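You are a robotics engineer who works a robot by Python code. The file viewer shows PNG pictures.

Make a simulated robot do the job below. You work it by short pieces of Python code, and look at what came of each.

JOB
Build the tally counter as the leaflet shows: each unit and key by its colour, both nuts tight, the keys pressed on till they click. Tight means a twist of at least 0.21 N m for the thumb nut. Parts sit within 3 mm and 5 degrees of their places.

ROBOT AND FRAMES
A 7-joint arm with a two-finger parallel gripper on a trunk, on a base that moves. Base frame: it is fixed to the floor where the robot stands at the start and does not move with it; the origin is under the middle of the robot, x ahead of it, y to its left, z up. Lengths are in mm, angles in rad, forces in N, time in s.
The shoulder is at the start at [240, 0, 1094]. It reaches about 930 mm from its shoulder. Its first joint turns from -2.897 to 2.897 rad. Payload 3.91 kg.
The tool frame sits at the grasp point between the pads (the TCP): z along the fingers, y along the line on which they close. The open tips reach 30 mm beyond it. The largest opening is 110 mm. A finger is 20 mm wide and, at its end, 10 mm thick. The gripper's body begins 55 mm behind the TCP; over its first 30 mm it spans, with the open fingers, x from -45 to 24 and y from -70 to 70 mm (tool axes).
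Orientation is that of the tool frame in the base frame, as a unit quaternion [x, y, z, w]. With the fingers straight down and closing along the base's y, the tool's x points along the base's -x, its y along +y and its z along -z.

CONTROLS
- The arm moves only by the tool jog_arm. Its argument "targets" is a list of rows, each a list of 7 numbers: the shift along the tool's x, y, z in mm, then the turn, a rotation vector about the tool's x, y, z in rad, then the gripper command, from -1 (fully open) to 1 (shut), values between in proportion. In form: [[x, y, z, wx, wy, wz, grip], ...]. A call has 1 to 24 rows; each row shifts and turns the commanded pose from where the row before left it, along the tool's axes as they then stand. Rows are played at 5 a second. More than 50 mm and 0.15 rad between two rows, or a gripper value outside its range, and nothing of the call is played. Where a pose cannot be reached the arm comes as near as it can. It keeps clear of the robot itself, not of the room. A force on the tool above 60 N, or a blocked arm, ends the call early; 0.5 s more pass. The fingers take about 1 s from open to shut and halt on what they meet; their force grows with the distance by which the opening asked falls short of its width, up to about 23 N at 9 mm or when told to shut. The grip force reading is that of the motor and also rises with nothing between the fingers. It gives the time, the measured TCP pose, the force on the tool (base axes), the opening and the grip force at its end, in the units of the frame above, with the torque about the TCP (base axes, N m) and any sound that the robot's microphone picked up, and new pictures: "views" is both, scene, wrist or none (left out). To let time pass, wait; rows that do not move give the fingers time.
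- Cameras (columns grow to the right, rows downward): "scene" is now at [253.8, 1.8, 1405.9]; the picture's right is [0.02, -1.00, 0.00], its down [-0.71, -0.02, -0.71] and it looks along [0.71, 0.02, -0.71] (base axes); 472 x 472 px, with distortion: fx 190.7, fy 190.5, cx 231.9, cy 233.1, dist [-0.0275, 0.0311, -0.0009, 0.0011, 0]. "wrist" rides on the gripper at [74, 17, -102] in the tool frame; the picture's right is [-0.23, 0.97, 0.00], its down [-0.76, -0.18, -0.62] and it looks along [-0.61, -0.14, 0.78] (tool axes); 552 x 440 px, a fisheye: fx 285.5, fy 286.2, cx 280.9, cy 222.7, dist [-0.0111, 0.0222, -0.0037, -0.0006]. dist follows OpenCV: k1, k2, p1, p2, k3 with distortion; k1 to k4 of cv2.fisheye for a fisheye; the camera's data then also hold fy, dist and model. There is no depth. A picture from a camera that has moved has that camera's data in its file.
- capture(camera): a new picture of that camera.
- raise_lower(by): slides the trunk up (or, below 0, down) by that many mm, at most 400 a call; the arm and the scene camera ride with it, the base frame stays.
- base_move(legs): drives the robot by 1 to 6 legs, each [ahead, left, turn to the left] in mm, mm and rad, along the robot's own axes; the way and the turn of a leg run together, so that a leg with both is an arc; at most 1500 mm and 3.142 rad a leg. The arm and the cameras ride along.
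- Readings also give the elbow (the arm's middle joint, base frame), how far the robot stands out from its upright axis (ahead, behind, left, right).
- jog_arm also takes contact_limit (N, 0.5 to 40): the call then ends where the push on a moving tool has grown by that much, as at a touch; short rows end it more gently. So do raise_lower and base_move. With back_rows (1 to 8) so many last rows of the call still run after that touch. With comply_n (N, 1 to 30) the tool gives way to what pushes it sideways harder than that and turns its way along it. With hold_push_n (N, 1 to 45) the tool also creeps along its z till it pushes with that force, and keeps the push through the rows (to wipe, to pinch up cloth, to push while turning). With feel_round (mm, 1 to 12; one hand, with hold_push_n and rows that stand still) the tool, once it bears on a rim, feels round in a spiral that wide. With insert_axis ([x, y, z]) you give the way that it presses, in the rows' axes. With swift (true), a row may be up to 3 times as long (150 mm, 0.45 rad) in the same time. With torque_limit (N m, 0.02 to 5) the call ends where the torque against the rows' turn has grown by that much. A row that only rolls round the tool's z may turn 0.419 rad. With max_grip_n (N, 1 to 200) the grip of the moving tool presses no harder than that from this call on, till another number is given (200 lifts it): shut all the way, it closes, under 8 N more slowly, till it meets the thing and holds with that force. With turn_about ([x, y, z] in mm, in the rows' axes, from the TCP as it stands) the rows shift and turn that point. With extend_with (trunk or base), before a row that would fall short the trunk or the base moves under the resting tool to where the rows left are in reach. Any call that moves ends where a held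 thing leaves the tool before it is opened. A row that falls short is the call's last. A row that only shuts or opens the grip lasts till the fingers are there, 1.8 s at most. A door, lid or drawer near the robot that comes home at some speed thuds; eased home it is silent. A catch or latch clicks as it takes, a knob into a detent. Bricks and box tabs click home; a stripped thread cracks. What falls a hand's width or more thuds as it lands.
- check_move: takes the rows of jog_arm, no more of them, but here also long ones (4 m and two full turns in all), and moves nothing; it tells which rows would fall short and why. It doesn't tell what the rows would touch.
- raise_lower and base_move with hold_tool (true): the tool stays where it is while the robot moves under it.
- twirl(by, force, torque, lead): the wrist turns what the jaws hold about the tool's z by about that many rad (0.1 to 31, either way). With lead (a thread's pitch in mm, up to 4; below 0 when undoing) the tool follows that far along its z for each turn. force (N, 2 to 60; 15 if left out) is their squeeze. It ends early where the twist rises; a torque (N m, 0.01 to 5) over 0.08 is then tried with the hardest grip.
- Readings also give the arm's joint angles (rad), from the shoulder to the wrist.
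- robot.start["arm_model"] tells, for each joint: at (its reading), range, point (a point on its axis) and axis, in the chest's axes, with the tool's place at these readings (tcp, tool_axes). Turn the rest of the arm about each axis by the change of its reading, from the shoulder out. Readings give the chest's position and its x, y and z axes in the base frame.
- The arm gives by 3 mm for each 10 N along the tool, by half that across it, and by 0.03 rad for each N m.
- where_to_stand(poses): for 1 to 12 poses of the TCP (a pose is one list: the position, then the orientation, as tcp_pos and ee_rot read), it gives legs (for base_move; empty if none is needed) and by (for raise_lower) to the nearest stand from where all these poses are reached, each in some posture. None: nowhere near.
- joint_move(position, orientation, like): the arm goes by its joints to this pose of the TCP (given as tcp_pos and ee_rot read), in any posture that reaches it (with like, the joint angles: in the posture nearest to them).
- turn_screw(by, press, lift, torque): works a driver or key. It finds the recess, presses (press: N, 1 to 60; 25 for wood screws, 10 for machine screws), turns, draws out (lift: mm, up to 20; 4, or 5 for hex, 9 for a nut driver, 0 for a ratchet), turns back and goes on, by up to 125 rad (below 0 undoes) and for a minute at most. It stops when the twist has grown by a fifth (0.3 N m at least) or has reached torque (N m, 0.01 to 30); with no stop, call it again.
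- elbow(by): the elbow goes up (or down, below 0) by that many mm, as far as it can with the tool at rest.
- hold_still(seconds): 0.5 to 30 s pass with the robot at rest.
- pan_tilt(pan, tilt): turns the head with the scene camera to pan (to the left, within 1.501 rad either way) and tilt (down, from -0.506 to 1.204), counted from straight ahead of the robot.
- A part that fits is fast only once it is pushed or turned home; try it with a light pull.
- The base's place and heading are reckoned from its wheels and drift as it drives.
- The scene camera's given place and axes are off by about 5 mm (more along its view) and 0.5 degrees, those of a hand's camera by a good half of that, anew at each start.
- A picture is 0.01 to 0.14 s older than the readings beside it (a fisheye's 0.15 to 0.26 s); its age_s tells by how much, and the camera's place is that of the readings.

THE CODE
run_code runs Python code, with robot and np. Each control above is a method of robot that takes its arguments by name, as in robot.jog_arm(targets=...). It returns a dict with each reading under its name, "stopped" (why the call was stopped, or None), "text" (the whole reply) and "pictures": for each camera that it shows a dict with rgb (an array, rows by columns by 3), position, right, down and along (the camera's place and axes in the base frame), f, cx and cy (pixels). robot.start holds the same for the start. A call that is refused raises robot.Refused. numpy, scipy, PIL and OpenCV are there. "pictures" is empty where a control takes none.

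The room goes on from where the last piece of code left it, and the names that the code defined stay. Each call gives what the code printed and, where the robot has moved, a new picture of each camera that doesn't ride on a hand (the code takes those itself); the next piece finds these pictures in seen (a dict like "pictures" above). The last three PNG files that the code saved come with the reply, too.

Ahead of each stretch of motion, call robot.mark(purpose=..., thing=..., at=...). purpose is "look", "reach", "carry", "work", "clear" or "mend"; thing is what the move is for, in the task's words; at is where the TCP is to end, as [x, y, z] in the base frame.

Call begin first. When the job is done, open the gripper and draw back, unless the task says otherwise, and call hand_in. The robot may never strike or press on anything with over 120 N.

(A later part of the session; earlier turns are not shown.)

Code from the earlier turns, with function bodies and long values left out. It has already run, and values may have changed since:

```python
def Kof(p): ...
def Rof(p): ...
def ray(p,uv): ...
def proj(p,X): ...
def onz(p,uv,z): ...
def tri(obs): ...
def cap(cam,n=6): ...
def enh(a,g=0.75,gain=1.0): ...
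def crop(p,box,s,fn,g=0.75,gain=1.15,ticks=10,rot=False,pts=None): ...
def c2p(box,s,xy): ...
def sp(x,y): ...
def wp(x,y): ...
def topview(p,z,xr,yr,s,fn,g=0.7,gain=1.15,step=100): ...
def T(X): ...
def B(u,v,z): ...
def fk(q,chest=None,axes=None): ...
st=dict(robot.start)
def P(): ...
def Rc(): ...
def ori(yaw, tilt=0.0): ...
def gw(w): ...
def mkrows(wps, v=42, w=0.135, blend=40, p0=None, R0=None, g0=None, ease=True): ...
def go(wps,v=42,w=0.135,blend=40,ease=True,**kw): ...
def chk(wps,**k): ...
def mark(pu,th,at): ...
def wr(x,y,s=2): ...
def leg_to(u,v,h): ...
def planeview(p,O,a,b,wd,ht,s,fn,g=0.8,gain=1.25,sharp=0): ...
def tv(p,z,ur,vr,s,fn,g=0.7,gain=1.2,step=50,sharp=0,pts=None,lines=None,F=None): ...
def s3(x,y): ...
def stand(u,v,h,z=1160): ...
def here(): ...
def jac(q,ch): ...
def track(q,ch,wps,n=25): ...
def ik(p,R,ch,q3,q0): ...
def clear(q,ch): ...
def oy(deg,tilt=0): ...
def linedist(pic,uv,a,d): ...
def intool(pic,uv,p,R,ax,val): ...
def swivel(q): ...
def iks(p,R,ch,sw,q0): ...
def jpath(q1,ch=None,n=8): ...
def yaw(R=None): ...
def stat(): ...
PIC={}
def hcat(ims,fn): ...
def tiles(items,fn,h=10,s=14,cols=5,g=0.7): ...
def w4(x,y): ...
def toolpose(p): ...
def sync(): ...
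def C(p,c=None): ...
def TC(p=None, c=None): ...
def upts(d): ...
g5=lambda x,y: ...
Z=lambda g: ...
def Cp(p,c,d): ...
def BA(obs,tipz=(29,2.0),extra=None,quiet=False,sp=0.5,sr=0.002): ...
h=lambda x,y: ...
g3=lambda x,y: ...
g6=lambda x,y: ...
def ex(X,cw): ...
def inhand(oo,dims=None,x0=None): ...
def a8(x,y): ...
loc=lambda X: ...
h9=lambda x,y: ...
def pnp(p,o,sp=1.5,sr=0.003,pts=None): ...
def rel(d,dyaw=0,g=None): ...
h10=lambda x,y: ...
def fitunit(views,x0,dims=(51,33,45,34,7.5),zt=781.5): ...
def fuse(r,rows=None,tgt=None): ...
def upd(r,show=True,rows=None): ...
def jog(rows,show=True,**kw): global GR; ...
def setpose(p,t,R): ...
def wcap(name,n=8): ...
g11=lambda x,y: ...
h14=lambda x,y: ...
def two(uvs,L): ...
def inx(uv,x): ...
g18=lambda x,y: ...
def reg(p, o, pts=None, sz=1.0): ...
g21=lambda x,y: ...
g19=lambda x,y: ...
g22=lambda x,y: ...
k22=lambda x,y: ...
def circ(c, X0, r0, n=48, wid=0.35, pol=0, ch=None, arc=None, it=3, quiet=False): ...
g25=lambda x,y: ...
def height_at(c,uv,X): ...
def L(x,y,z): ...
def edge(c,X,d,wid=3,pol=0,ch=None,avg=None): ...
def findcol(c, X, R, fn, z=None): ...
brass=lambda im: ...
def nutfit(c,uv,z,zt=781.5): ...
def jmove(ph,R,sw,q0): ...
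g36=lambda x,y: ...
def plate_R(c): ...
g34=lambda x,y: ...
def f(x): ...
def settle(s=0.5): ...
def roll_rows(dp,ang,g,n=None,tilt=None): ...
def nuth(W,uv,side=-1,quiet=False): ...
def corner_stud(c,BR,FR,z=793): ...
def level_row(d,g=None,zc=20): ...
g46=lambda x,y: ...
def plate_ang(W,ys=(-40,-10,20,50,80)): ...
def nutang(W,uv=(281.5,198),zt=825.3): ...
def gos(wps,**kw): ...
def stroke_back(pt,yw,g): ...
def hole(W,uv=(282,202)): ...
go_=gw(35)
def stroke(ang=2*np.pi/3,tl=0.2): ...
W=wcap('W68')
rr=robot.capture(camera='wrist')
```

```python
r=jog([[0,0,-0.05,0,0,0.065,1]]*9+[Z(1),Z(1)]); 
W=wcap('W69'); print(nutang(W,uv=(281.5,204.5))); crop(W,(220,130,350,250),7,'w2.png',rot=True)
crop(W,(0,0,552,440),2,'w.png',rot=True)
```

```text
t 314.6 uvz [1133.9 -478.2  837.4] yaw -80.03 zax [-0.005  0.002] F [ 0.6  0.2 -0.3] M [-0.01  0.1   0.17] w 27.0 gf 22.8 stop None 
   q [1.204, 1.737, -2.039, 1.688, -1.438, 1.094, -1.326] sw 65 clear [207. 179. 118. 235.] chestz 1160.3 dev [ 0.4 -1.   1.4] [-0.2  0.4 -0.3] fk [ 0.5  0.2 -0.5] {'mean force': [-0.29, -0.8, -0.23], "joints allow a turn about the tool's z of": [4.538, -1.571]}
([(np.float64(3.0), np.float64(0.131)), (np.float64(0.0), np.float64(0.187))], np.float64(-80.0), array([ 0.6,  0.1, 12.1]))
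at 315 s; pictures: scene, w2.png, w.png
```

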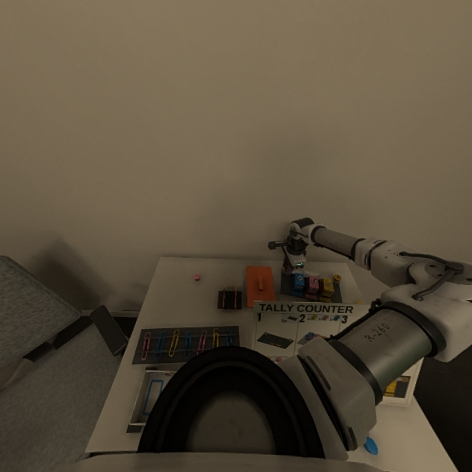

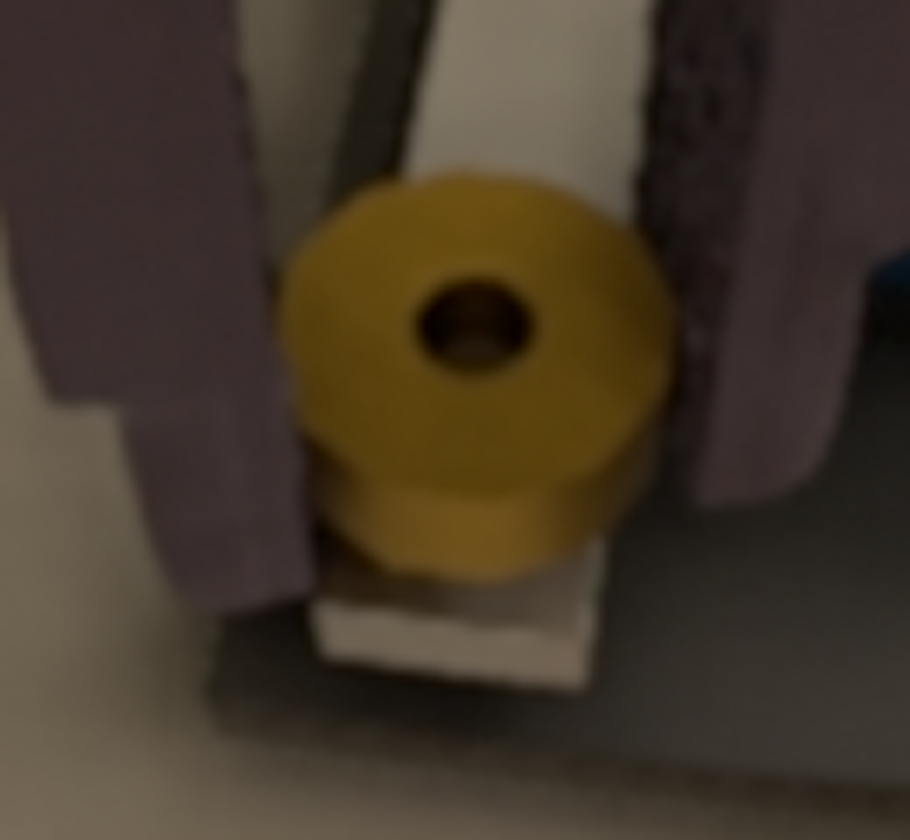

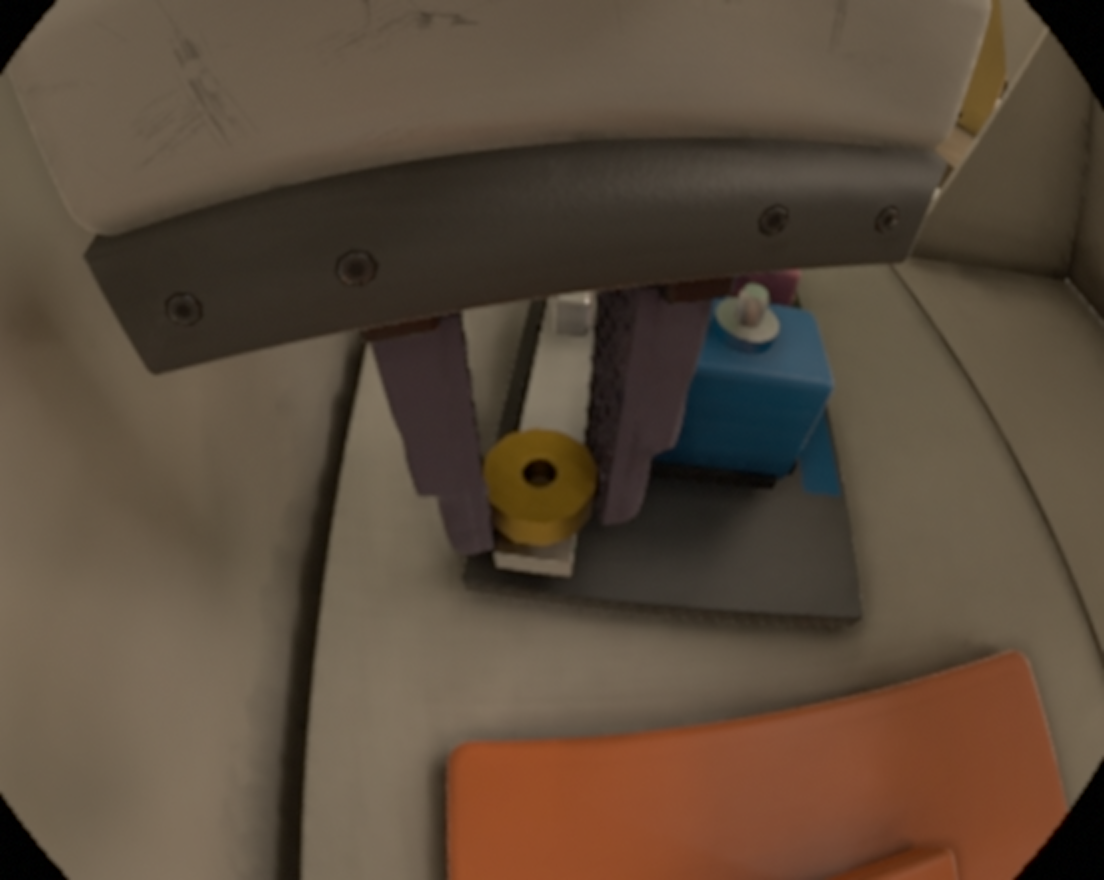

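```python
r=jog([[0,0,0,0,0,np.radians(23)/3,1]]*3)
Ms=[]
for i in range(5):
    r=jog([[0,0,0,0,0,np.radians(0.6),1]]*2,show=False); Ms.append((round(yaw(),1),r['wrist_torque'][2],r['gripper_width']))
print(Ms)
W=wcap('W70'); print(nutang(W,uv=(281.5,204.5))); crop(W,(220,130,350,250),7,'w2.png',rot=True)
```

```text
t 315.6 uvz [1134.  -477.8  838. ] yaw -103.0 zax [-0.003 -0.   ] F [-0.4 -0.2 -2.4] M [-0.   -0.01  0.25] w 26.8 gf 22.8 stop None 
   q [1.196, 1.754, -2.056, 1.693, -1.428, 1.077, -0.92] sw 63 clear [211. 183. 122. 235.] chestz 1160.3 dev [-0.   0.4  2.1] [ 0.3  0.8 -0.2] fk [-0.   0.2 -0.8] {"joints allow a turn about the tool's z of": [4.014, -2.094]}
[(np.float64(-104.1), 0.27, 26.7), (np.float64(-105.3), 0.38, 26.7), (np.float64(-106.5), 0.37, 26.7), (np.float64(-107.7), 0.31, 26.4), (np.float64(-108.9), 0.34, 26.5)]
([(np.float64(29.75), np.float64(0.106)), (np.float64(2.25), np.float64(0.191))], np.float64(-108.9), array([ 0.2,  0.1, 13.1]))
at 319 s; pictures: scene, w2.png
```

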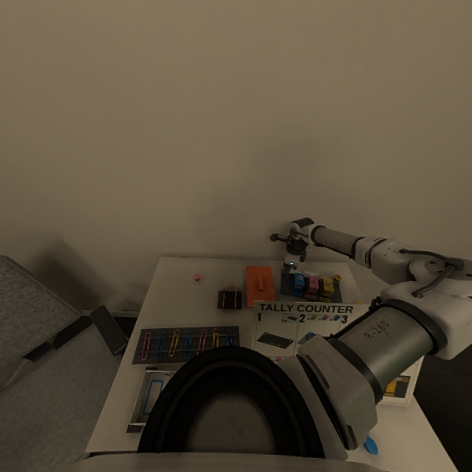

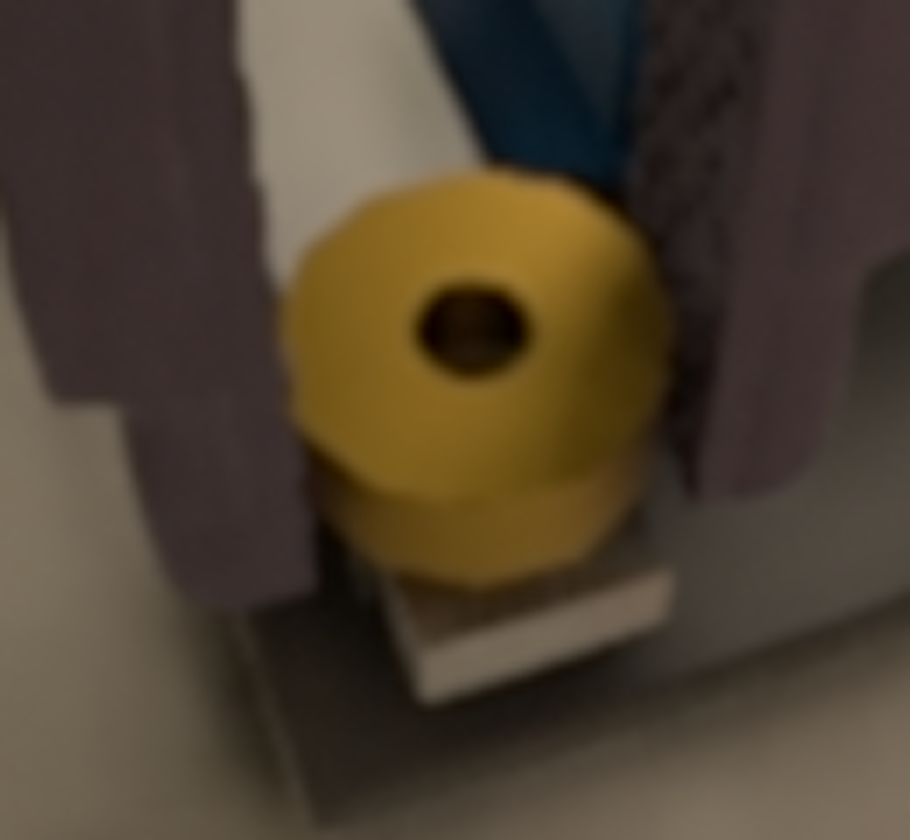

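```python
q=np.array(st['joint angles']); ch=here()
KP=B(1097,-111,798)
wps=[(np.r_[P()[:2],885],Rc(),gw(45)),(B(1110,-400,915),oy(-90),None),(B(1095,-111,885),oy(-40),None)]
Q=track(q,ch,wps+[(B(1097,-111,813),oy(-40))],n=5)
for qq in Q: print(qq.round(2),T(fk(qq,*ch)[0]).round(),round(swivel(qq)),clear(qq,ch))
for sw in (60,70,80,90): 
    qq=iks(B(1097,-111,813),oy(-40),ch,sw,Q[-1]); print(sw,qq,clear(qq,ch))
for sw in (60,70,80,90): 
    qq=iks(B(1100,-300,900),oy(-60),ch,sw,Q[-1]); print(sw,qq,clear(qq,ch))
chk(wps)
```

```text
[ 1.2   1.77 -2.05  1.7  -1.41  1.08 -0.82] [1134. -478.  847.] 63 [218. 190. 128. 234.]
[ 1.21  1.79 -2.03  1.71 -1.39  1.09 -0.83] [1134. -478.  856.] 63 [223. 196. 134. 234.]
[ 1.21  1.8  -2.02  1.71 -1.38  1.1  -0.83] [1134. -478.  866.] 63 [228. 202. 140. 234.]
[ 1.22  1.81 -2.01  1.72 -1.37  1.11 -0.83] [1134. -477.  875.] 63 [233. 208. 146. 234.]
[ 1.23  1.83 -1.99  1.73 -1.35  1.13 -0.83] [1134. -477.  885.] 63 [237. 214. 152. 234.]
[ 1.23  1.84 -1.98  1.77 -1.36  1.13 -0.85] [1129. -462.  891.] 63 [240. 219. 157. 229.]
[ 1.22  1.86 -1.97  1.82 -1.36  1.13 -0.87] [1124. -446.  897.] 63 [242. 224. 161. 225.]
[ 1.22  1.87 -1.95  1.86 -1.36  1.13 -0.9 ] [1120. -431.  903.] 63 [244. 229. 165. 220.]
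[ 1.21  1.88 -1.94  1.9  -1.37  1.14 -0.92] [1115. -415.  909.] 63 [246. 233. 169. 215.]
[ 1.21  1.9  -1.92  1.93 -1.37  1.14 -0.94] [1110. -400.  915.] 63 [247. 236. 173. 210.]
[ 1.12  1.89 -1.92  1.99 -1.4   1.14 -0.95] [1107. -342.  909.] 64 [234. 226. 176. 207.]
[ 1.    1.87 -1.92  2.03 -1.44  1.14 -0.97] [1104. -284.  903.] 65 [219. 215. 180. 206.]
[ 0.88  1.85 -1.91  2.03 -1.46  1.15 -1.  ] [1101. -227.  897.] 66 [203. 207. 185. 218.]
[ 0.74  1.82 -1.91  2.01 -1.48  1.16 -1.05] [1098. -169.  891.] 67 [189. 203. 190. 243.]
[ 0.6   1.79 -1.91  1.96 -1.49  1.18 -1.12] [1095. -111.  885.] 69 [175. 202. 198. 279.]
[ 0.59  1.76 -1.94  1.95 -1.52  1.16 -1.11] [1095. -111.  871.] 69 [170. 196. 192. 279.]
[ 0.58  1.74 -1.96  1.94 -1.55  1.15 -1.11] [1096. -111.  856.] 69 [165. 189. 186. 279.]
[ 0.57  1.72 -1.99  1.93 -1.57  1.13 -1.1 ] [1096. -111.  842.] 69 [160. 183. 181. 279.]
[ 0.56  1.7  -2.01  1.91 -1.59  1.11 -1.1 ] [1097. -111.  827.] 69 [154. 176. 177. 280.]
[ 0.55  1.68 -2.03  1.9  -1.62  1.1  -1.1 ] [1097. -111.  813.] 69 [148. 170. 172. 281.]
60 [ 0.486  1.787 -2.133  1.899 -1.528  0.974 -1.095] [173. 203. 188. 281.]
70 [ 0.556  1.662 -2.02   1.899 -1.63   1.116 -1.097] [145. 165. 170. 281.]
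80 [ 0.611  1.532 -1.917  1.899 -1.725  1.257 -1.113] [109. 125. 146. 281.]
90 [ 0.652  1.396 -1.82   1.899 -1.82   1.396 -1.142] [ 67.  86. 110. 281.]
60 [ 1.014  1.934 -1.976  2.033 -1.394  1.061 -1.186] [233. 236. 183. 200.]
70 [ 1.068  1.795 -1.868  2.033 -1.495  1.208 -1.165] [207. 193. 162. 200.]
80 [ 1.105  1.651 -1.771  2.033 -1.588  1.357 -1.161] [164. 147. 130. 200.]
90 [ 1.127  1.504 -1.678  2.033 -1.679  1.505 -1.17 ] [123. 103.  86. 200.]
12 rows: every row is in reach
at 319 s; pictures: scene
```

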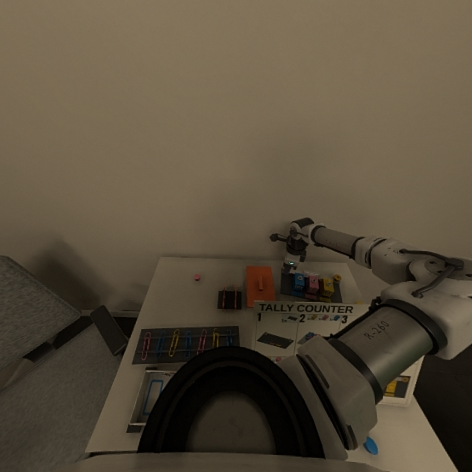

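```python
mark('clear','second thumb nut',np.r_[P()[:2],870])
wps=[(np.r_[P()[:2],885],Rc(),gw(42)),(B(1110,-400,910),oy(-90),None),(B(1094,-111,880),oy(-40),None)]
jog([Z(gw(42))],show=False)
mark('reach','pink key',B(1097,-111,813))
gos(wps,blend=25)
W=wcap('W71'); c=C(W); crop(W,(0,0,552,440),2,'w.png',rot=True)
tv(c,798,(1065,1125),(-140,-80),12,'t.png',step=10)
```

```text
t 322.7 uvz [1095.5 -111.   879.1] yaw -40.52 zax [-0.001 -0.004] F [-0.6 -0.4 -0.6] M [0.01 0.01 0.04] w 41.6 gf 0.0 stop None 
   q [0.588, 1.772, -1.922, 1.951, -1.504, 1.178, -1.107] sw 69 clear [172. 198. 195. 281.] chestz 1160.3 dev [ 0.9  0.9 -0.2] [ 0.5 -0.9 -0.6] fk [ 1.5 -0.  -1. ] {"joints allow a turn about the tool's z of": [4.189, -1.745]}
at 323 s; pictures: scene, w.png, t.png
```

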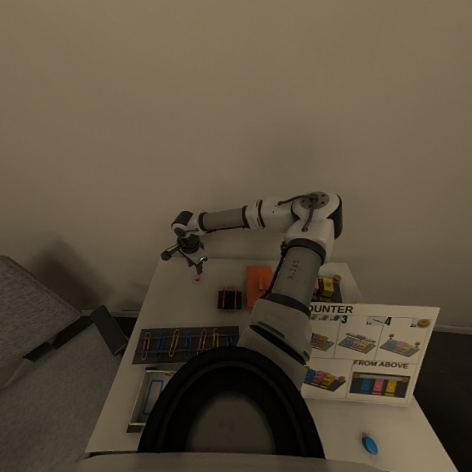

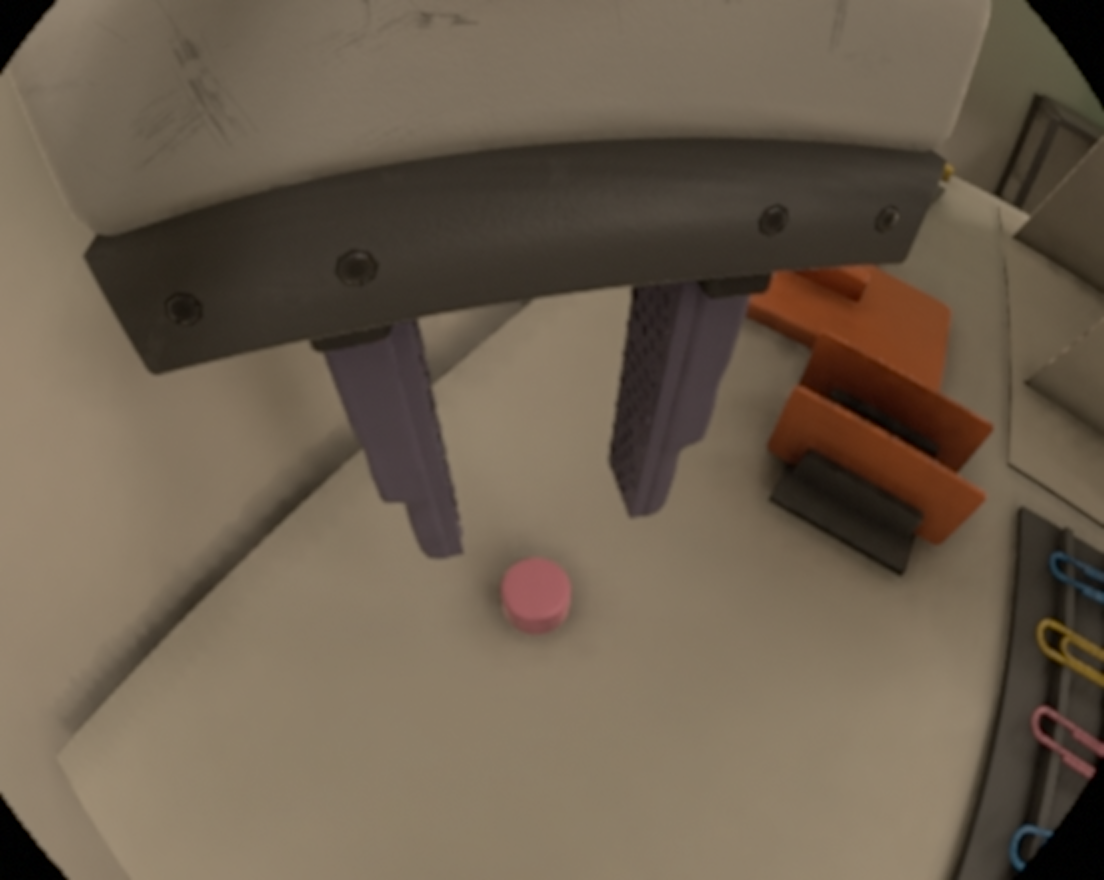

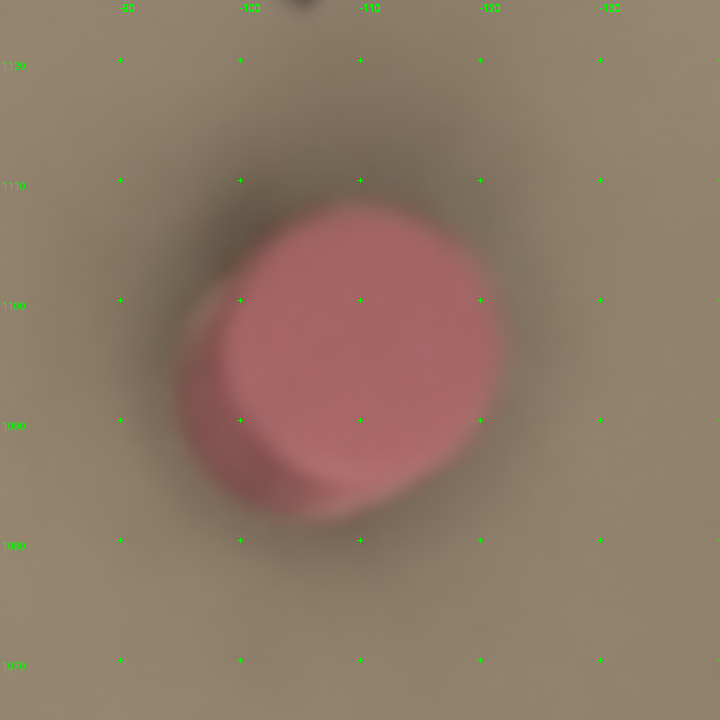

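```python
def keyfit(c,X0,chv,zt=781.7):
    Xt,rt,e,pt=circ(c,X0,11.5,wid=0.2,pol=-1,ch=chv[0])
    aw=Xt-c['position']; a0=np.degrees(np.arctan2(aw[1],aw[0]))
    Xb=Xt.copy(); Xb[2]=zt
    Xb,rb,eb,pb=circ(c,Xb,rt,wid=0.22,pol=-1,ch=chv[1],arc=[(a0+180-75,a0+180+75)])
    aw[2]=0; aw/=np.linalg.norm(aw); Xb2=Xb+aw*(rt-rb)
    h=height_at(c,proj(c,Xt),Xb2); X=onz(c,proj(c,Xt),h)
    print('top',T(Xt),round(rt,2),round(e,2),'foot',T(Xb),round(rb,2),round(eb,2),'->',T(X)); return X,np.r_[pt,pb]
KP,pts=keyfit(c,B(1096,-110,798),[(1,0,0),(1,-1,0)])
crop(W,(255,115,315,170),14,'w2.png',rot=True,pts=pts)
```

```text
top [1096.087 -110.153  798.   ] 11.52 0.11 foot [1096.68  -110.809  781.7  ] 12.04 0.09 -> [1096.3   -110.438  797.165]
at 323 s; pictures: w2.png
```

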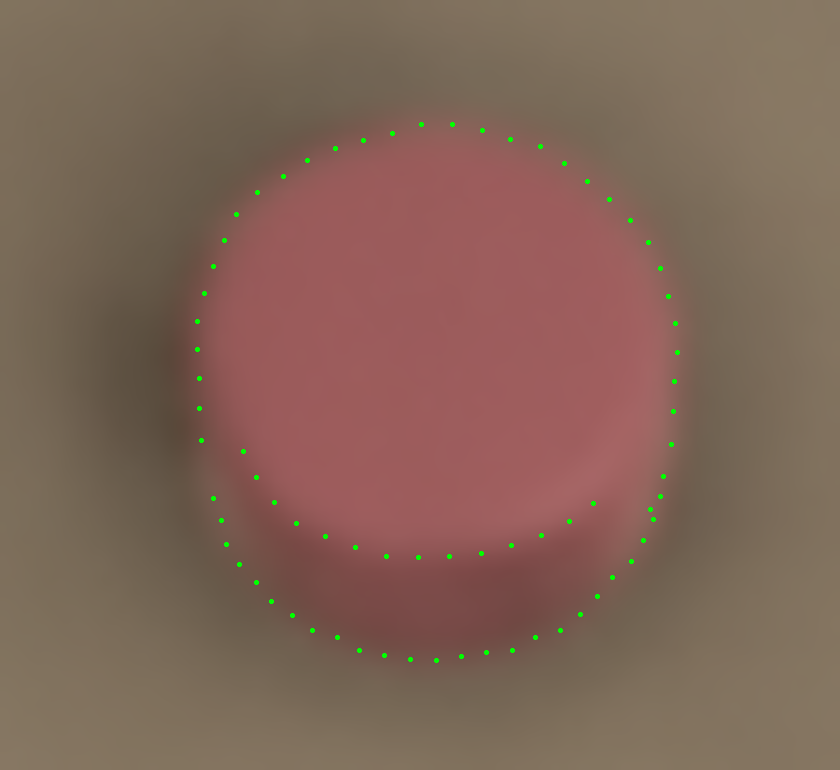

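```python
gos([(B(1096.5,-110.6,840),oy(-40),None),(B(1096.5,-110.6,813.5),oy(-40),None)],v=24,blend=10)
W=wcap('W72'); c=C(W); KP,pts=keyfit(c,B(1096.4,-110.5,797),[(1,0,0),(1,-1,0)])
d=np.r_[(KP-P())[:2],0]; print(T(d))
if np.linalg.norm(d)<3:
    jog(([rel(d)] if np.linalg.norm(d)>1 else [])+[Z(1)])
W=wcap('W73'); c=C(W); crop(W,(220,130,350,250),7,'w2.png',rot=True)
```

```text
t 324.1 uvz [1097.  -110.8  813.2] yaw -40.08 zax [-0.002  0.003] F [-0.2  0.9  0.4] M [0.   0.01 0.01] w 41.6 gf 0.1 stop None 
   q [0.552, 1.67, -2.028, 1.894, -1.616, 1.101, -1.101] sw 69 clear [146. 168. 172. 281.] chestz 1160.3 dev [ 0.5 -0.7 -0.8] [0.6 0.3 0.1] fk [ 0.8  0.3 -0.6] {"joints allow a turn about the tool's z of": [4.538, -1.745]}
top [1095.619 -109.423  797.   ] 11.62 0.2 foot [1095.839 -109.82   781.7  ] 11.73 0.07 -> [1095.821 -109.695  796.476]
[-1.161  1.094  0.   ]
t 325.2 uvz [1096.2 -109.9  813.7] yaw -40.08 zax [-0.003  0.004] F [ 0.4  0.5 -0.3] M [-0.01  0.    0.03] w 23.0 gf 23.0 stop None 
   q [0.55, 1.672, -2.028, 1.897, -1.616, 1.101, -1.098] sw 69 clear [147. 168. 172. 281.] chestz 1160.3 dev [ 0.6 -0.7  1.4] [0.7 0.  0.2] fk [ 0.6  0.4 -0.5] {"joints allow a turn about the tool's z of": [4.363, -1.92]}
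at 325 s; pictures: scene, w2.png
```

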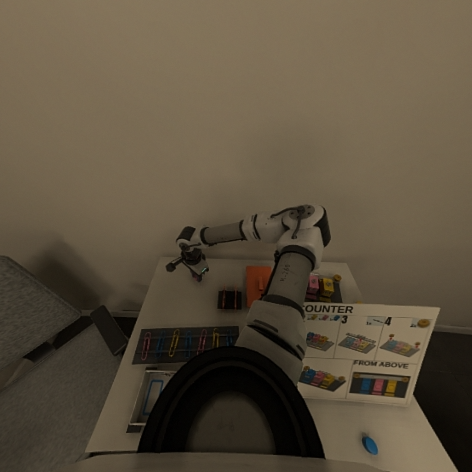

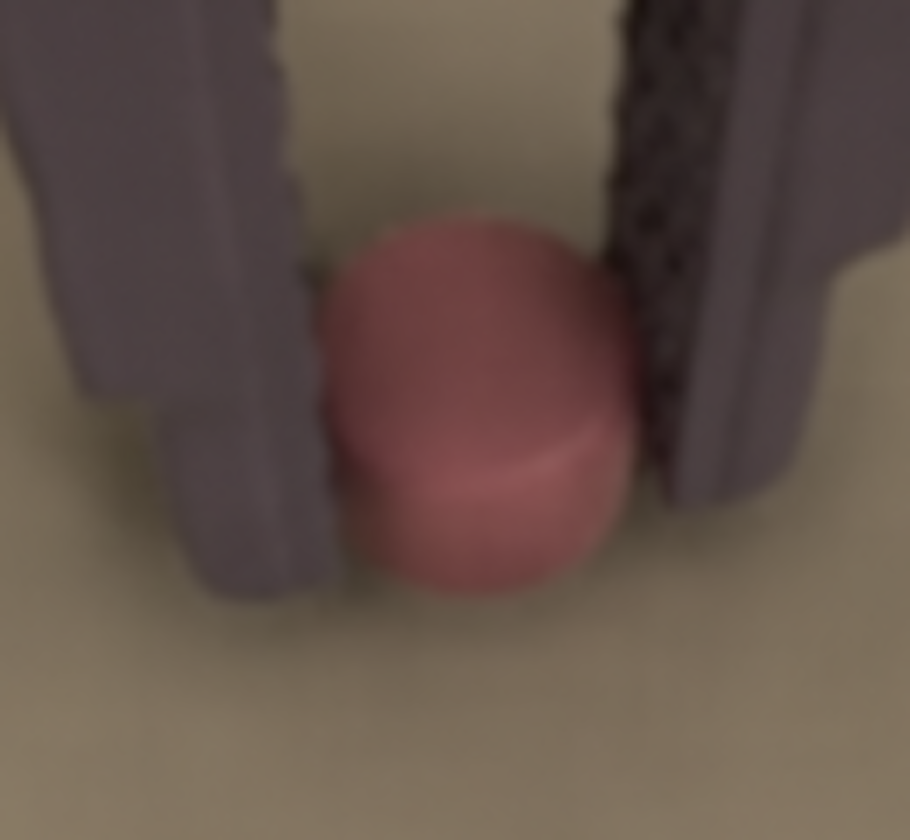

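```python
def inhand(W,chv,zb=32,zt=16.8):
    tc=TC(W); Xb,rb,eb,pb=circ(tc,[0,0,zb],11.7,wid=0.25,pol=-1,ch=chv,arc=[(13-70,13+70)])
    Xt,rt,et,pt=circ(tc,[0,0,zt],11.7,wid=0.25,pol=-1,ch=chv,arc=[(193-70,193+70)])
    print('foot',Xb,round(rb,2),round(eb,2),'top',Xt,round(rt,2),round(et,2)); return Xb,Xt,np.r_[pb,pt]
inhand(W,(1,-1,0))
c6=C(PIC['W66']); c0=C(PIC['W60'])
for nm,a,b in [('blue',(829,577),(676,713)),('pink',(990,510),(843,706)),('yellow',(1085,463),(977,690))]:
    print(nm,T(onz(c6,wr(*a),843)),T(onz(c0,wr(*b),843)))
q=np.array(st['joint angles']); ch=here()
wps=[(np.r_[P()[:2],880],Rc(),1),(B(1092,-200,915),oy(-38),None),(B(1075,-450,930),oy(-20),None),(B(1062,-570,925),oy(-13),None)]
Q=track(q,ch,wps+[(B(1062,-570,875),oy(-13))],n=3)
for qq in Q: print(qq.round(2),T(fk(qq,*ch)[0]).round(),round(swivel(qq)),clear(qq,ch))
for sw in (50,60,70,80,90): 
    qq=iks(B(1062,-570,875),oy(-13),ch,sw,Q[-1]); print(sw,qq,clear(qq,ch),clear(iks(B(1062,-570,925),oy(-13),ch,sw,Q[-1]),ch))
```

```text
foot [-1.308 -0.261 32.   ] 12.0 0.08 top [-0.951 -0.241 16.8  ] 11.5 0.08
blue [1076.103 -511.621  843.   ] [1080.785 -513.873  843.   ]
pink [1065.755 -561.982  843.   ] [1069.464 -563.609  843.   ]
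yellow [1055.337 -612.698  843.   ] [1057.481 -615.077  843.   ]
[ 0.56  1.71 -1.99  1.92 -1.58  1.12 -1.1 ] [1097. -110.  835.] 69 [156. 178. 179. 280.]
[ 0.58  1.74 -1.96  1.94 -1.54  1.15 -1.11] [1096. -110.  858.] 69 [164. 189. 187. 280.]
[ 0.59  1.77 -1.92  1.96 -1.5   1.17 -1.12] [1096. -110.  880.] 69 [173. 199. 196. 280.]
[ 0.68  1.8  -1.9   2.   -1.48  1.18 -1.18] [1095. -140.  892.] 68 [182. 203. 194. 259.]
[ 0.76  1.83 -1.88  2.03 -1.47  1.18 -1.24] [1093. -170.  903.] 68 [192. 207. 193. 239.]
[ 0.84  1.85 -1.86  2.06 -1.44  1.19 -1.32] [1092. -200.  915.] 67 [203. 213. 193. 221.]
[ 1.06  1.87 -1.86  2.09 -1.44  1.18 -1.61] [1086. -283.  920.] 67 [225. 220. 179. 188.]
[ 1.24  1.88 -1.85  2.07 -1.42  1.18 -1.93] [1081. -367.  925.] 67 [248. 237. 167. 181.]
[ 1.39  1.87 -1.85  1.99 -1.39  1.2  -2.26] [1075. -450.  930.] 67 [262. 256. 158. 175.]
[ 1.45  1.86 -1.85  1.94 -1.39  1.21 -2.41] [1071. -490.  928.] 67 [264. 263. 151. 171.]
[ 1.49  1.84 -1.86  1.87 -1.38  1.22 -2.56] [1066. -530.  927.] 68 [265. 268. 145. 166.]
[ 1.53  1.83 -1.86  1.79 -1.37  1.24 -2.71] [1062. -570.  925.] 68 [266. 270. 139. 162.]
[ 1.52  1.8  -1.89  1.79 -1.4   1.22 -2.7 ] [1062. -570.  908.] 68 [265. 262. 126. 162.]
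[ 1.51  1.78 -1.92  1.78 -1.43  1.2  -2.69] [1062. -570.  892.] 68 [264. 253. 113. 162.]
[ 1.5   1.76 -1.94  1.77 -1.45  1.18 -2.69] [1062. -570.  875.] 68 [263. 245. 100. 162.]
50 [ 1.381  1.974 -2.176  1.774 -1.218  0.938 -2.755] [264. 279. 129. 162.] [267. 311. 163. 162.]
60 [ 1.454  1.858 -2.041  1.774 -1.352  1.068 -2.71 ] [264. 260. 114. 162.] [266. 289. 151. 162.]
70 [ 1.509  1.734 -1.918  1.774 -1.473  1.201 -2.686] [263. 241.  97. 162.] [265. 266. 136. 162.]
80 [ 1.548  1.604 -1.803  1.774 -1.585  1.336 -2.68 ] [258. 224.  78. 162.] [264. 243. 117. 162.]
90 [ 1.572  1.471 -1.694  1.774 -1.694  1.471 -2.69 ] [242. 209.  56. 162.] [254. 223.  96. 162.]
at 325 s; pictures: none, as the robot has not moved
```

```python
mark('carry','pink key',B(1064.5,-561.5,876))
wps=[(np.r_[P()[:2],875],Rc(),1),(B(1092,-200,915),oy(-38),None),(B(1075,-450,932),oy(-20),None),(B(1064.5,-561.5,920),oy(-13),None)]
gos(wps); settle()
W=wcap('W74'); c=C(W); crop(W,(0,0,552,440),2,'w.png',rot=True)
inhand(W,(1,-1,0))
a=tv(c,843,(1045,1085),(-582,-542),15,None,step=5,g=1.0,gain=1.4,sharp=1)
b=tv(c,851,(1045,1085),(-582,-542),15,None,step=5,g=1.0,gain=1.4,sharp=1)
hcat([a,b],'t.png')
```

```text
t 328.5 uvz [1065.2 -561.4  920.1] yaw -12.77 zax [ 0.006 -0.003] F [-0.2 -0.2 -0.8] M [ 0.04 -0.03 -0.04] w 23.0 gf 23.6 stop None 
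   q [1.513, 1.815, -1.868, 1.808, -1.396, 1.227, -2.679] sw 68 clear [265. 264. 135. 165.] chestz 1160.3 dev [-0.3  0.6 -0.1] [ 0.9 -0.5  0.3] fk [ 0.6  0.8 -1.7] {"joints allow a turn about the tool's z of": [2.618, -0.349]}
t 329.0 uvz [1065.4 -561.2  920.2] yaw -12.78 zax [ 0.006 -0.003] F [0.4 0.5 0.8] M [0.01 0.02 0.01] w 23.0 gf 22.7 stop None 
   q [1.513, 1.815, -1.868, 1.808, -1.396, 1.227, -2.677] sw 68 clear [265. 264. 135. 165.] chestz 1160.3 dev [-0.3  0.7 -0.1] [ 0.9 -0.4  0.3] fk [ 0.4  0.6 -1.8] {'mean force': [-0.08, -0.03, -0.15]}
foot [ 1.916  0.444 32.   ] 11.88 0.7 top [-1.027 -0.142 16.8  ] 11.27 0.14
at 329 s; pictures: scene, w.png, t.png
```

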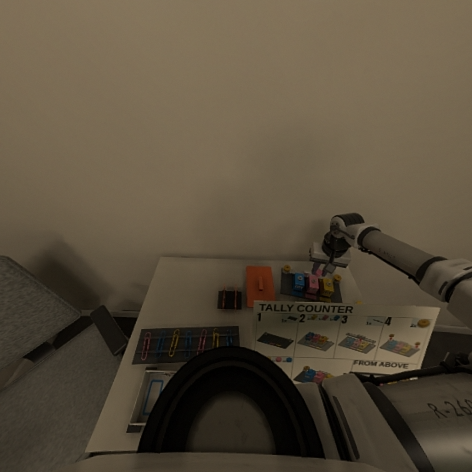

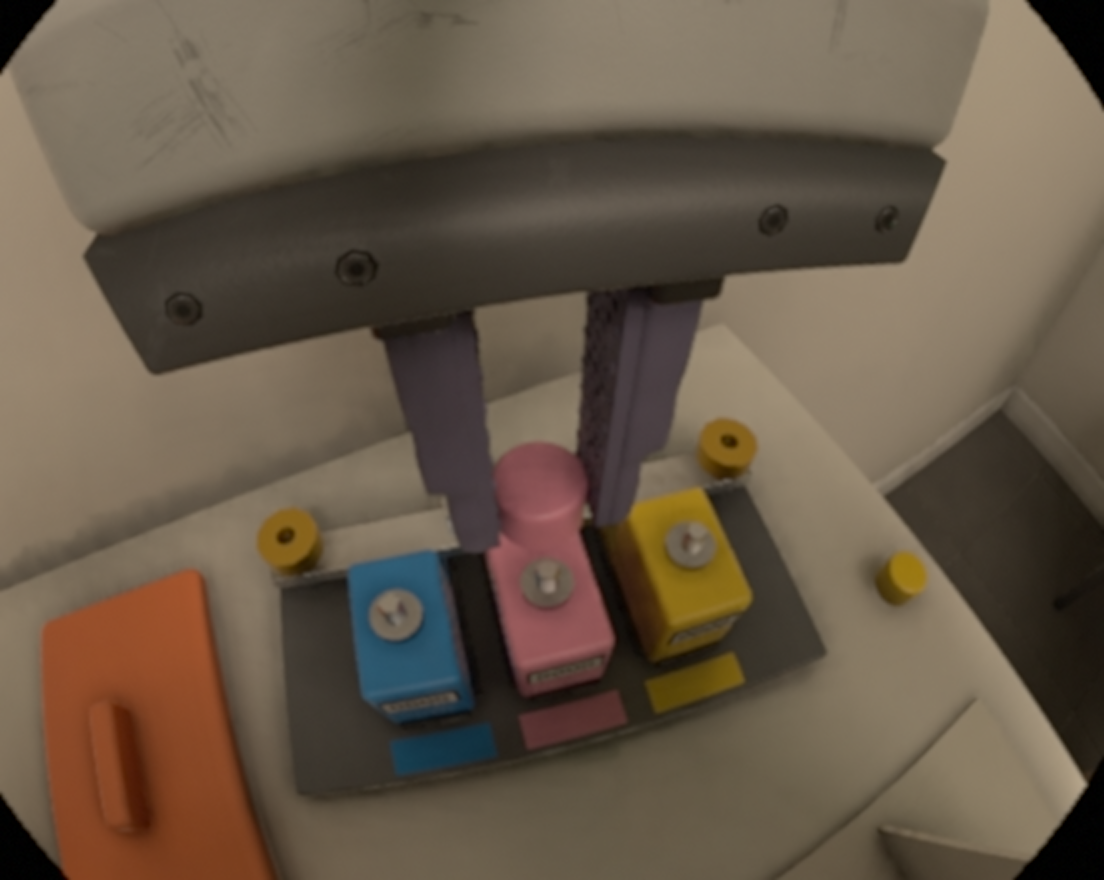

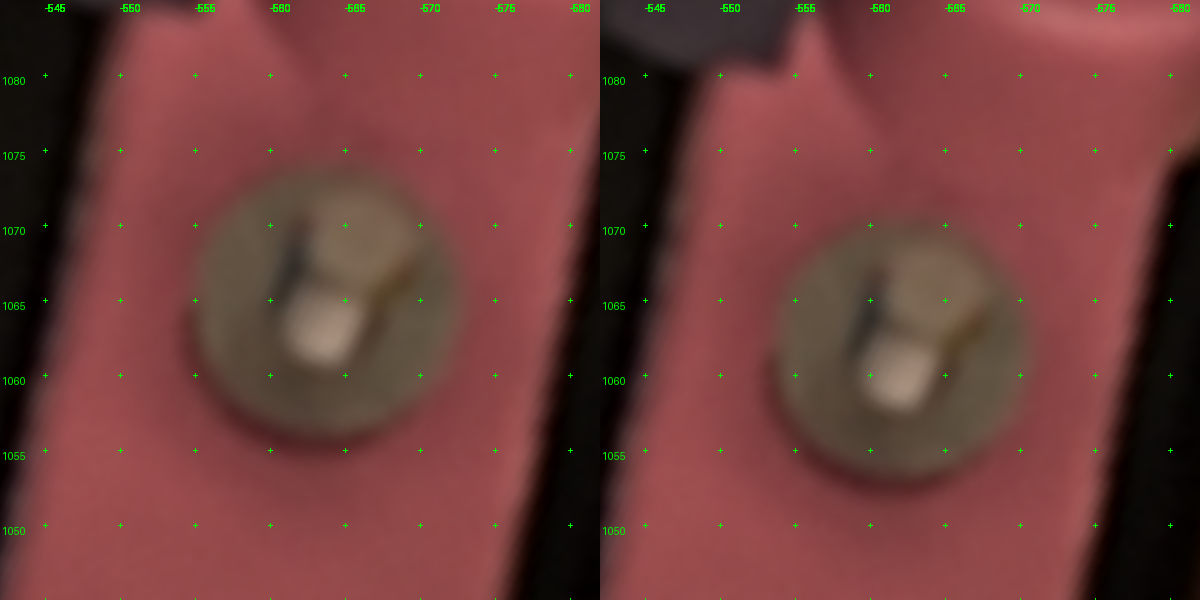

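```python
ST={}
for nm,a,b,chv in [('blue',(829,577),(396,614),(1,0,-1)),('pink',(990,510),(547,583),(-1,1.3,0)),('yellow',None,(690,544),(-0.5,0,1))]:
    X,r_,e,_=circ(c,onz(c,wr(*b),843),9,wid=0.25,pol=-1,ch=chv); ST[nm]=X; print(nm,T(X),r_,e)
    if a:
        X6,r6,e6,_=circ(c6,onz(c6,wr(*a),843),9,wid=0.25,pol=-1,ch=chv); Xt,res=tri([(c,proj(c,X)),(c6,proj(c6,X6))]); print('   ',T(X6),r6,'tri',T(Xt),res)
Xs=circ(c,B(1066,-564.3,851),3.3,wid=0.25,pol=-1); print(T(Xs[0]),Xs[1:3], height_at(c,proj(c,Xs[0]),ST['pink']))
print(T(tri([(c,proj(c,Xs[0])),(c6,wr(1009,489))])[0]))
print(height_at(c6,wr(851,556),onz(c6,wr(829,577),843)))
KY,pts=keyfit(c,onz(c,wr(906,572),797),[(1,1,-2),(1,1,-2.6)])
crop(PIC['W66'],(20,110,170,220),7,'w2.png',rot=True)
crop(PIC['W69'],(140,240,210,310),12,'w3.png',rot=True)
```

```text
blue [1074.977 -513.176  843.   ] 9.213986582612398 0.05859264539625464
    [1075.858 -512.043  843.   ] 9.061053108421326 tri [1075.9   -513.102  841.369] [array([0. , 0.3]), array([-0. , -0.5])]
pink [1064.918 -563.746  843.   ] 8.959427705357779 0.06013536888857551
    [1065.817 -562.541  843.   ] 8.887059472595814 tri [1065.665 -564.108  841.631] [array([0. , 0.3]), array([-0.1, -0.4])]
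yellow [1054.608 -615.405  843.   ] 9.251096179387602 0.06873267545930428
[1065.633 -564.104  851.   ] (np.float64(2.977219002729136), np.float64(0.10234423766131084)) 852.6981694483358
[1066.162 -564.388  849.622]
852.2030425208195
top [1000.822 -728.043  797.   ] 11.06 0.11 foot [1000.805 -728.9    781.7  ] 11.69 0.1 -> [1000.828 -728.269  796.75 ]
at 329 s; pictures: w2.png, w3.png
```

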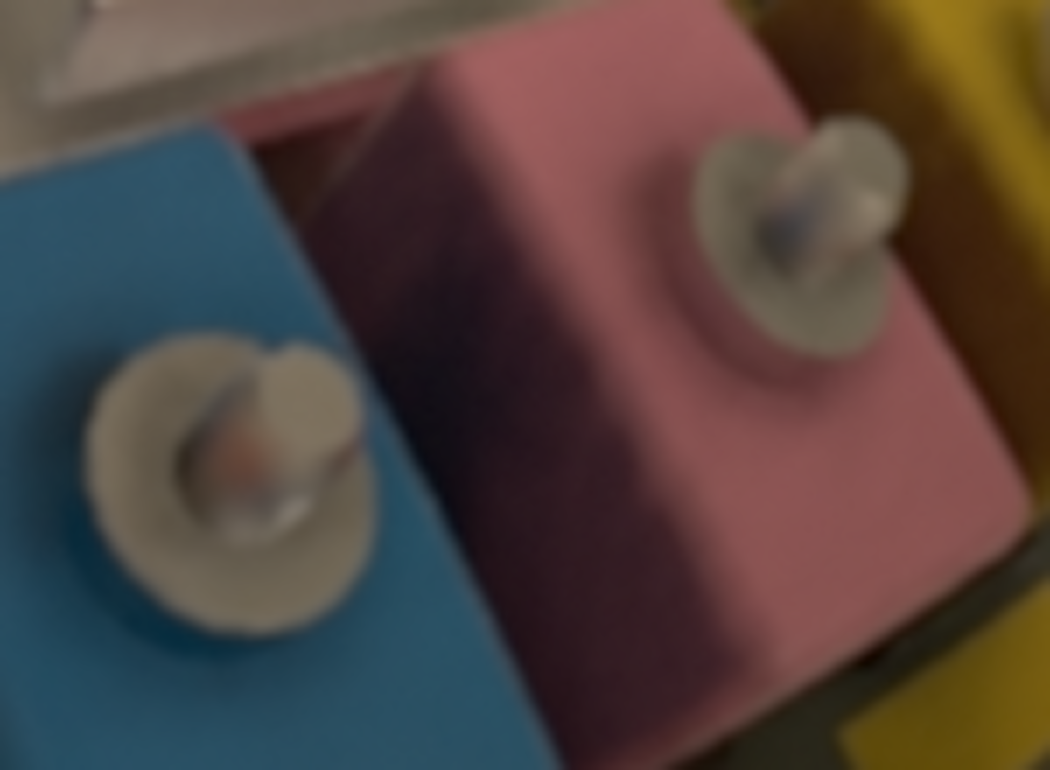

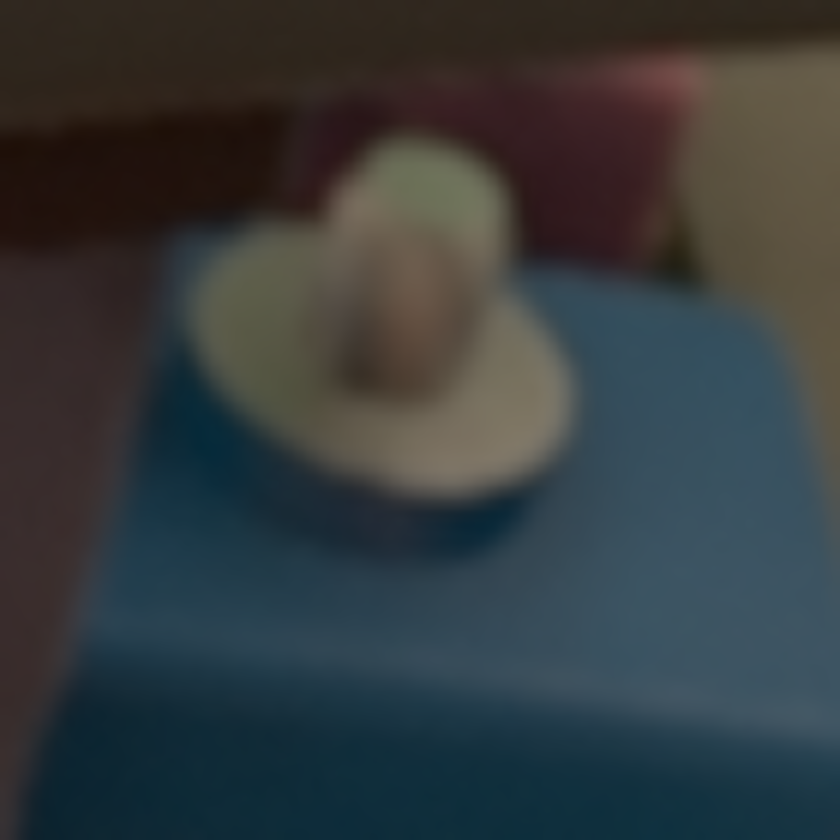

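```python
SP=B(1065.4,-564.0,851.3)
tgt=SP-oy(-13).apply([-1.1,-0.25,0])
gos([(np.r_[tgt[:2],903],oy(-13),1),(np.r_[tgt[:2],889],oy(-13),1)],v=20,blend=8)
W=wcap('W75'); c=C(W); crop(W,(220,120,350,240),7,'w.png',rot=True)
kb=P()+Rc().apply([-1.1,-0.25,32]); d=SP-kb; print(T(d))
rows=[rel([d[0],d[1],-2])]+[rel([0,0,-1.5])]*9
r=jog(rows,contact_limit=4); print(r['text'])
W=wcap('W76'); c=C(W); crop(W,(220,120,350,240),7,'w2.png',rot=True)
```

```text
t 330.1 uvz [1064.5 -563.3  889.1] yaw -12.94 zax [-0.002  0.002] F [ 0.2 -0.3  0. ] M [-0.02  0.02 -0.02] w 23.0 gf 22.7 stop None 
   q [1.496, 1.77, -1.913, 1.784, -1.431, 1.203, -2.683] sw 69 clear [263. 247. 112. 166.] chestz 1160.3 dev [1.  0.5 0.8] [-0.5  0.2 -0.2] fk [ 0.5  1.  -0.7] {"joints allow a turn about the tool's z of": [4.189, -0.175]}
[-0.114 -0.239 -5.843]
t 332.9 uvz [1064.5 -563.3  875.5] yaw -12.89 zax [-0.006  0.004] F [-0.8  0.3 -0.3] M [ 0.01  0.06 -0.02] w 23.0 gf 22.8 stop stopped in row 10: the force on the tool changed by as much as was asked; the commanded pose now lies on the row's line, as far along as the tool got 
   q [1.489, 1.751, -1.936, 1.775, -1.452, 1.185, -2.679] sw 69 clear [263. 240. 101. 166.] chestz 1160.3 dev [ 0.5  0.7 -0.5] [-0.5 -0.7  0.5] fk [ 0.2 -0.  -1.4] {"joints allow a turn about the tool's z of": [5.934, -0.349], 'heard': 'snap'}
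time_s: 332.9
tcp_pos: [1193.3, -161.9, 876.0]
ee_rot: [-0.064, 0.998, 0.001, -0.004]
wrist_force: [-0.9, 0.0, -0.3]
wrist_torque: [-0.01, 0.06, -0.02]
gripper_width: 23.0
grasp_force: 22.8
joint angles: [1.489, 1.751, -1.936, 1.775, -1.452, 1.185, -2.679]
elbow: [899.5, -318.9, 1211.9]
joints allow a turn about the tool's z of: [5.934, -0.349]
trunk travel left (down, up): [-676.0, 6.0]
robot x, y, heading: [491.0, -98.8, 0.362]
stands out: [683.0, 340.0, 340.0, 416.0]
chest position: [621.5, -47.8, 1160.3]
chest axes: [[0.9346, 0.3558, 0.0], [-0.3558, 0.9346, 0.0], [0.0, 0.0, 1.0]]
head pan, tilt: [0.021, 0.785]
heard: snap
stopped in row 10: the force on the tool changed by as much as was asked; the commanded pose now lies on the row's line, as far along as the tool got
at 333 s; pictures: scene, w.png, w2.png
```

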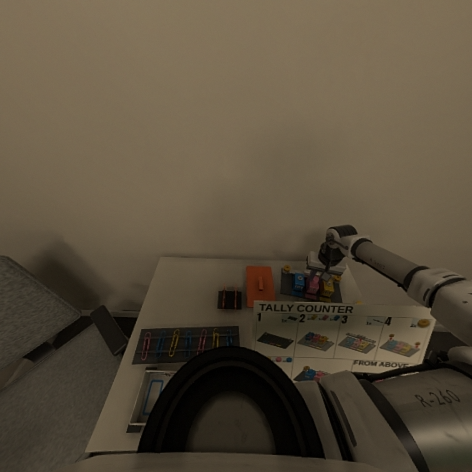

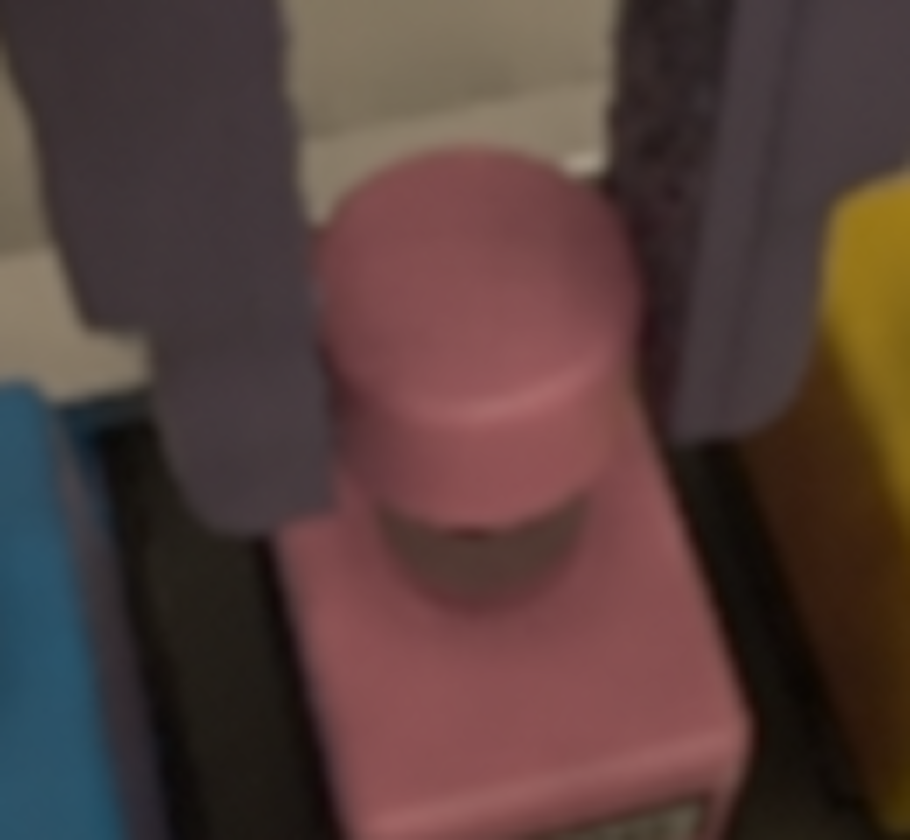

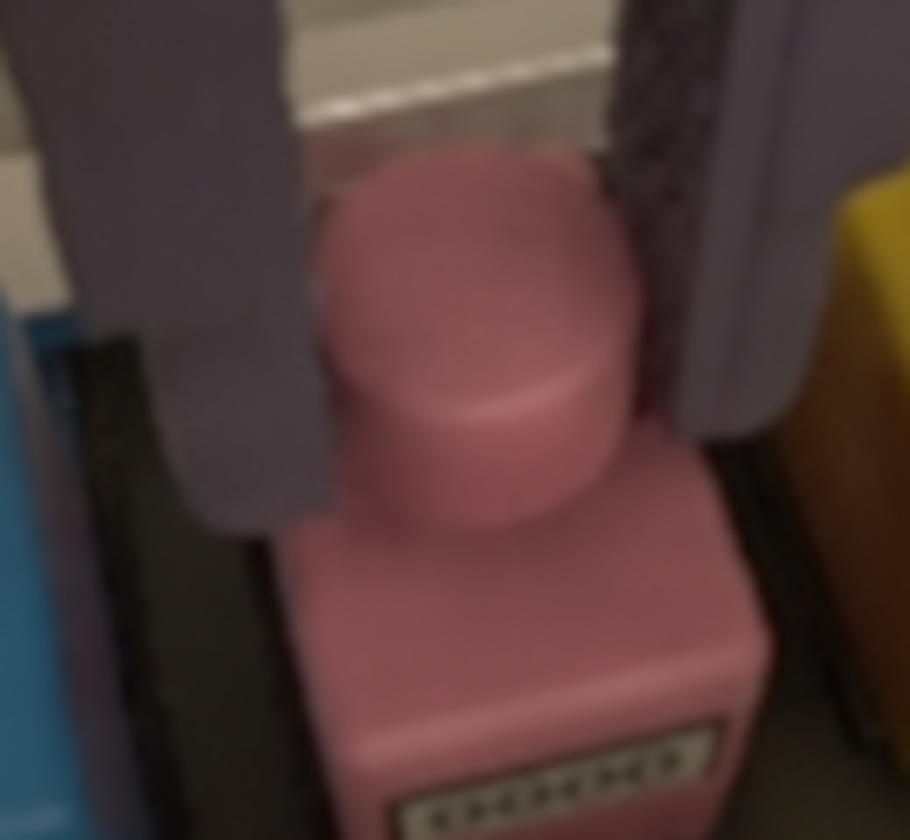

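```python
mark('work','pink key',np.r_[P()[:2],874])
r=jog([rel([0,0,-1.2]),rel([0,0,-1.2]),Z(1),Z(1)])
z0=P()[2]; f0=r['mean force'][2]; up=max(0,f0)*0.3+1.3
r=jog([rel([0,0,up/2])]*2+[Z(1),Z(1)])
```

```text
t 333.7 uvz [1064.6 -563.3  874.4] yaw -12.9 zax [-0.005  0.004] F [-1.7  1.6  4.2] M [-0.01  0.06 -0.01] w 23.0 gf 22.9 stop None 
   q [1.489, 1.749, -1.936, 1.775, -1.454, 1.183, -2.677] sw 69 clear [263. 240. 100. 165.] chestz 1160.4 dev [0.7 0.7 0.7] [-0.5 -0.7  1.5] fk [ 0.3  0.4 -0.6] {'mean force': [-1.67, -0.25, 4.21], "joints allow a turn about the tool's z of": [5.934, -0.349]}
t 334.6 uvz [1064.7 -563.3  876.4] yaw -12.9 zax [-0.004  0.004] F [-0.3  0.4  0.4] M [-0.01  0.04 -0.03] w 23.0 gf 23.2 stop None 
   q [1.489, 1.751, -1.936, 1.775, -1.454, 1.183, -2.677] sw 69 clear [263. 240. 101. 166.] chestz 1160.3 dev [ 0.6  0.7 -1.4] [-0.5 -0.7 -0.4] fk [ 0.5 -0.3 -2.2] {'mean force': [0.12, -0.07, 0.0], "joints allow a turn about the tool's z of": [5.934, -0.175]}
at 335 s; pictures: scene
```

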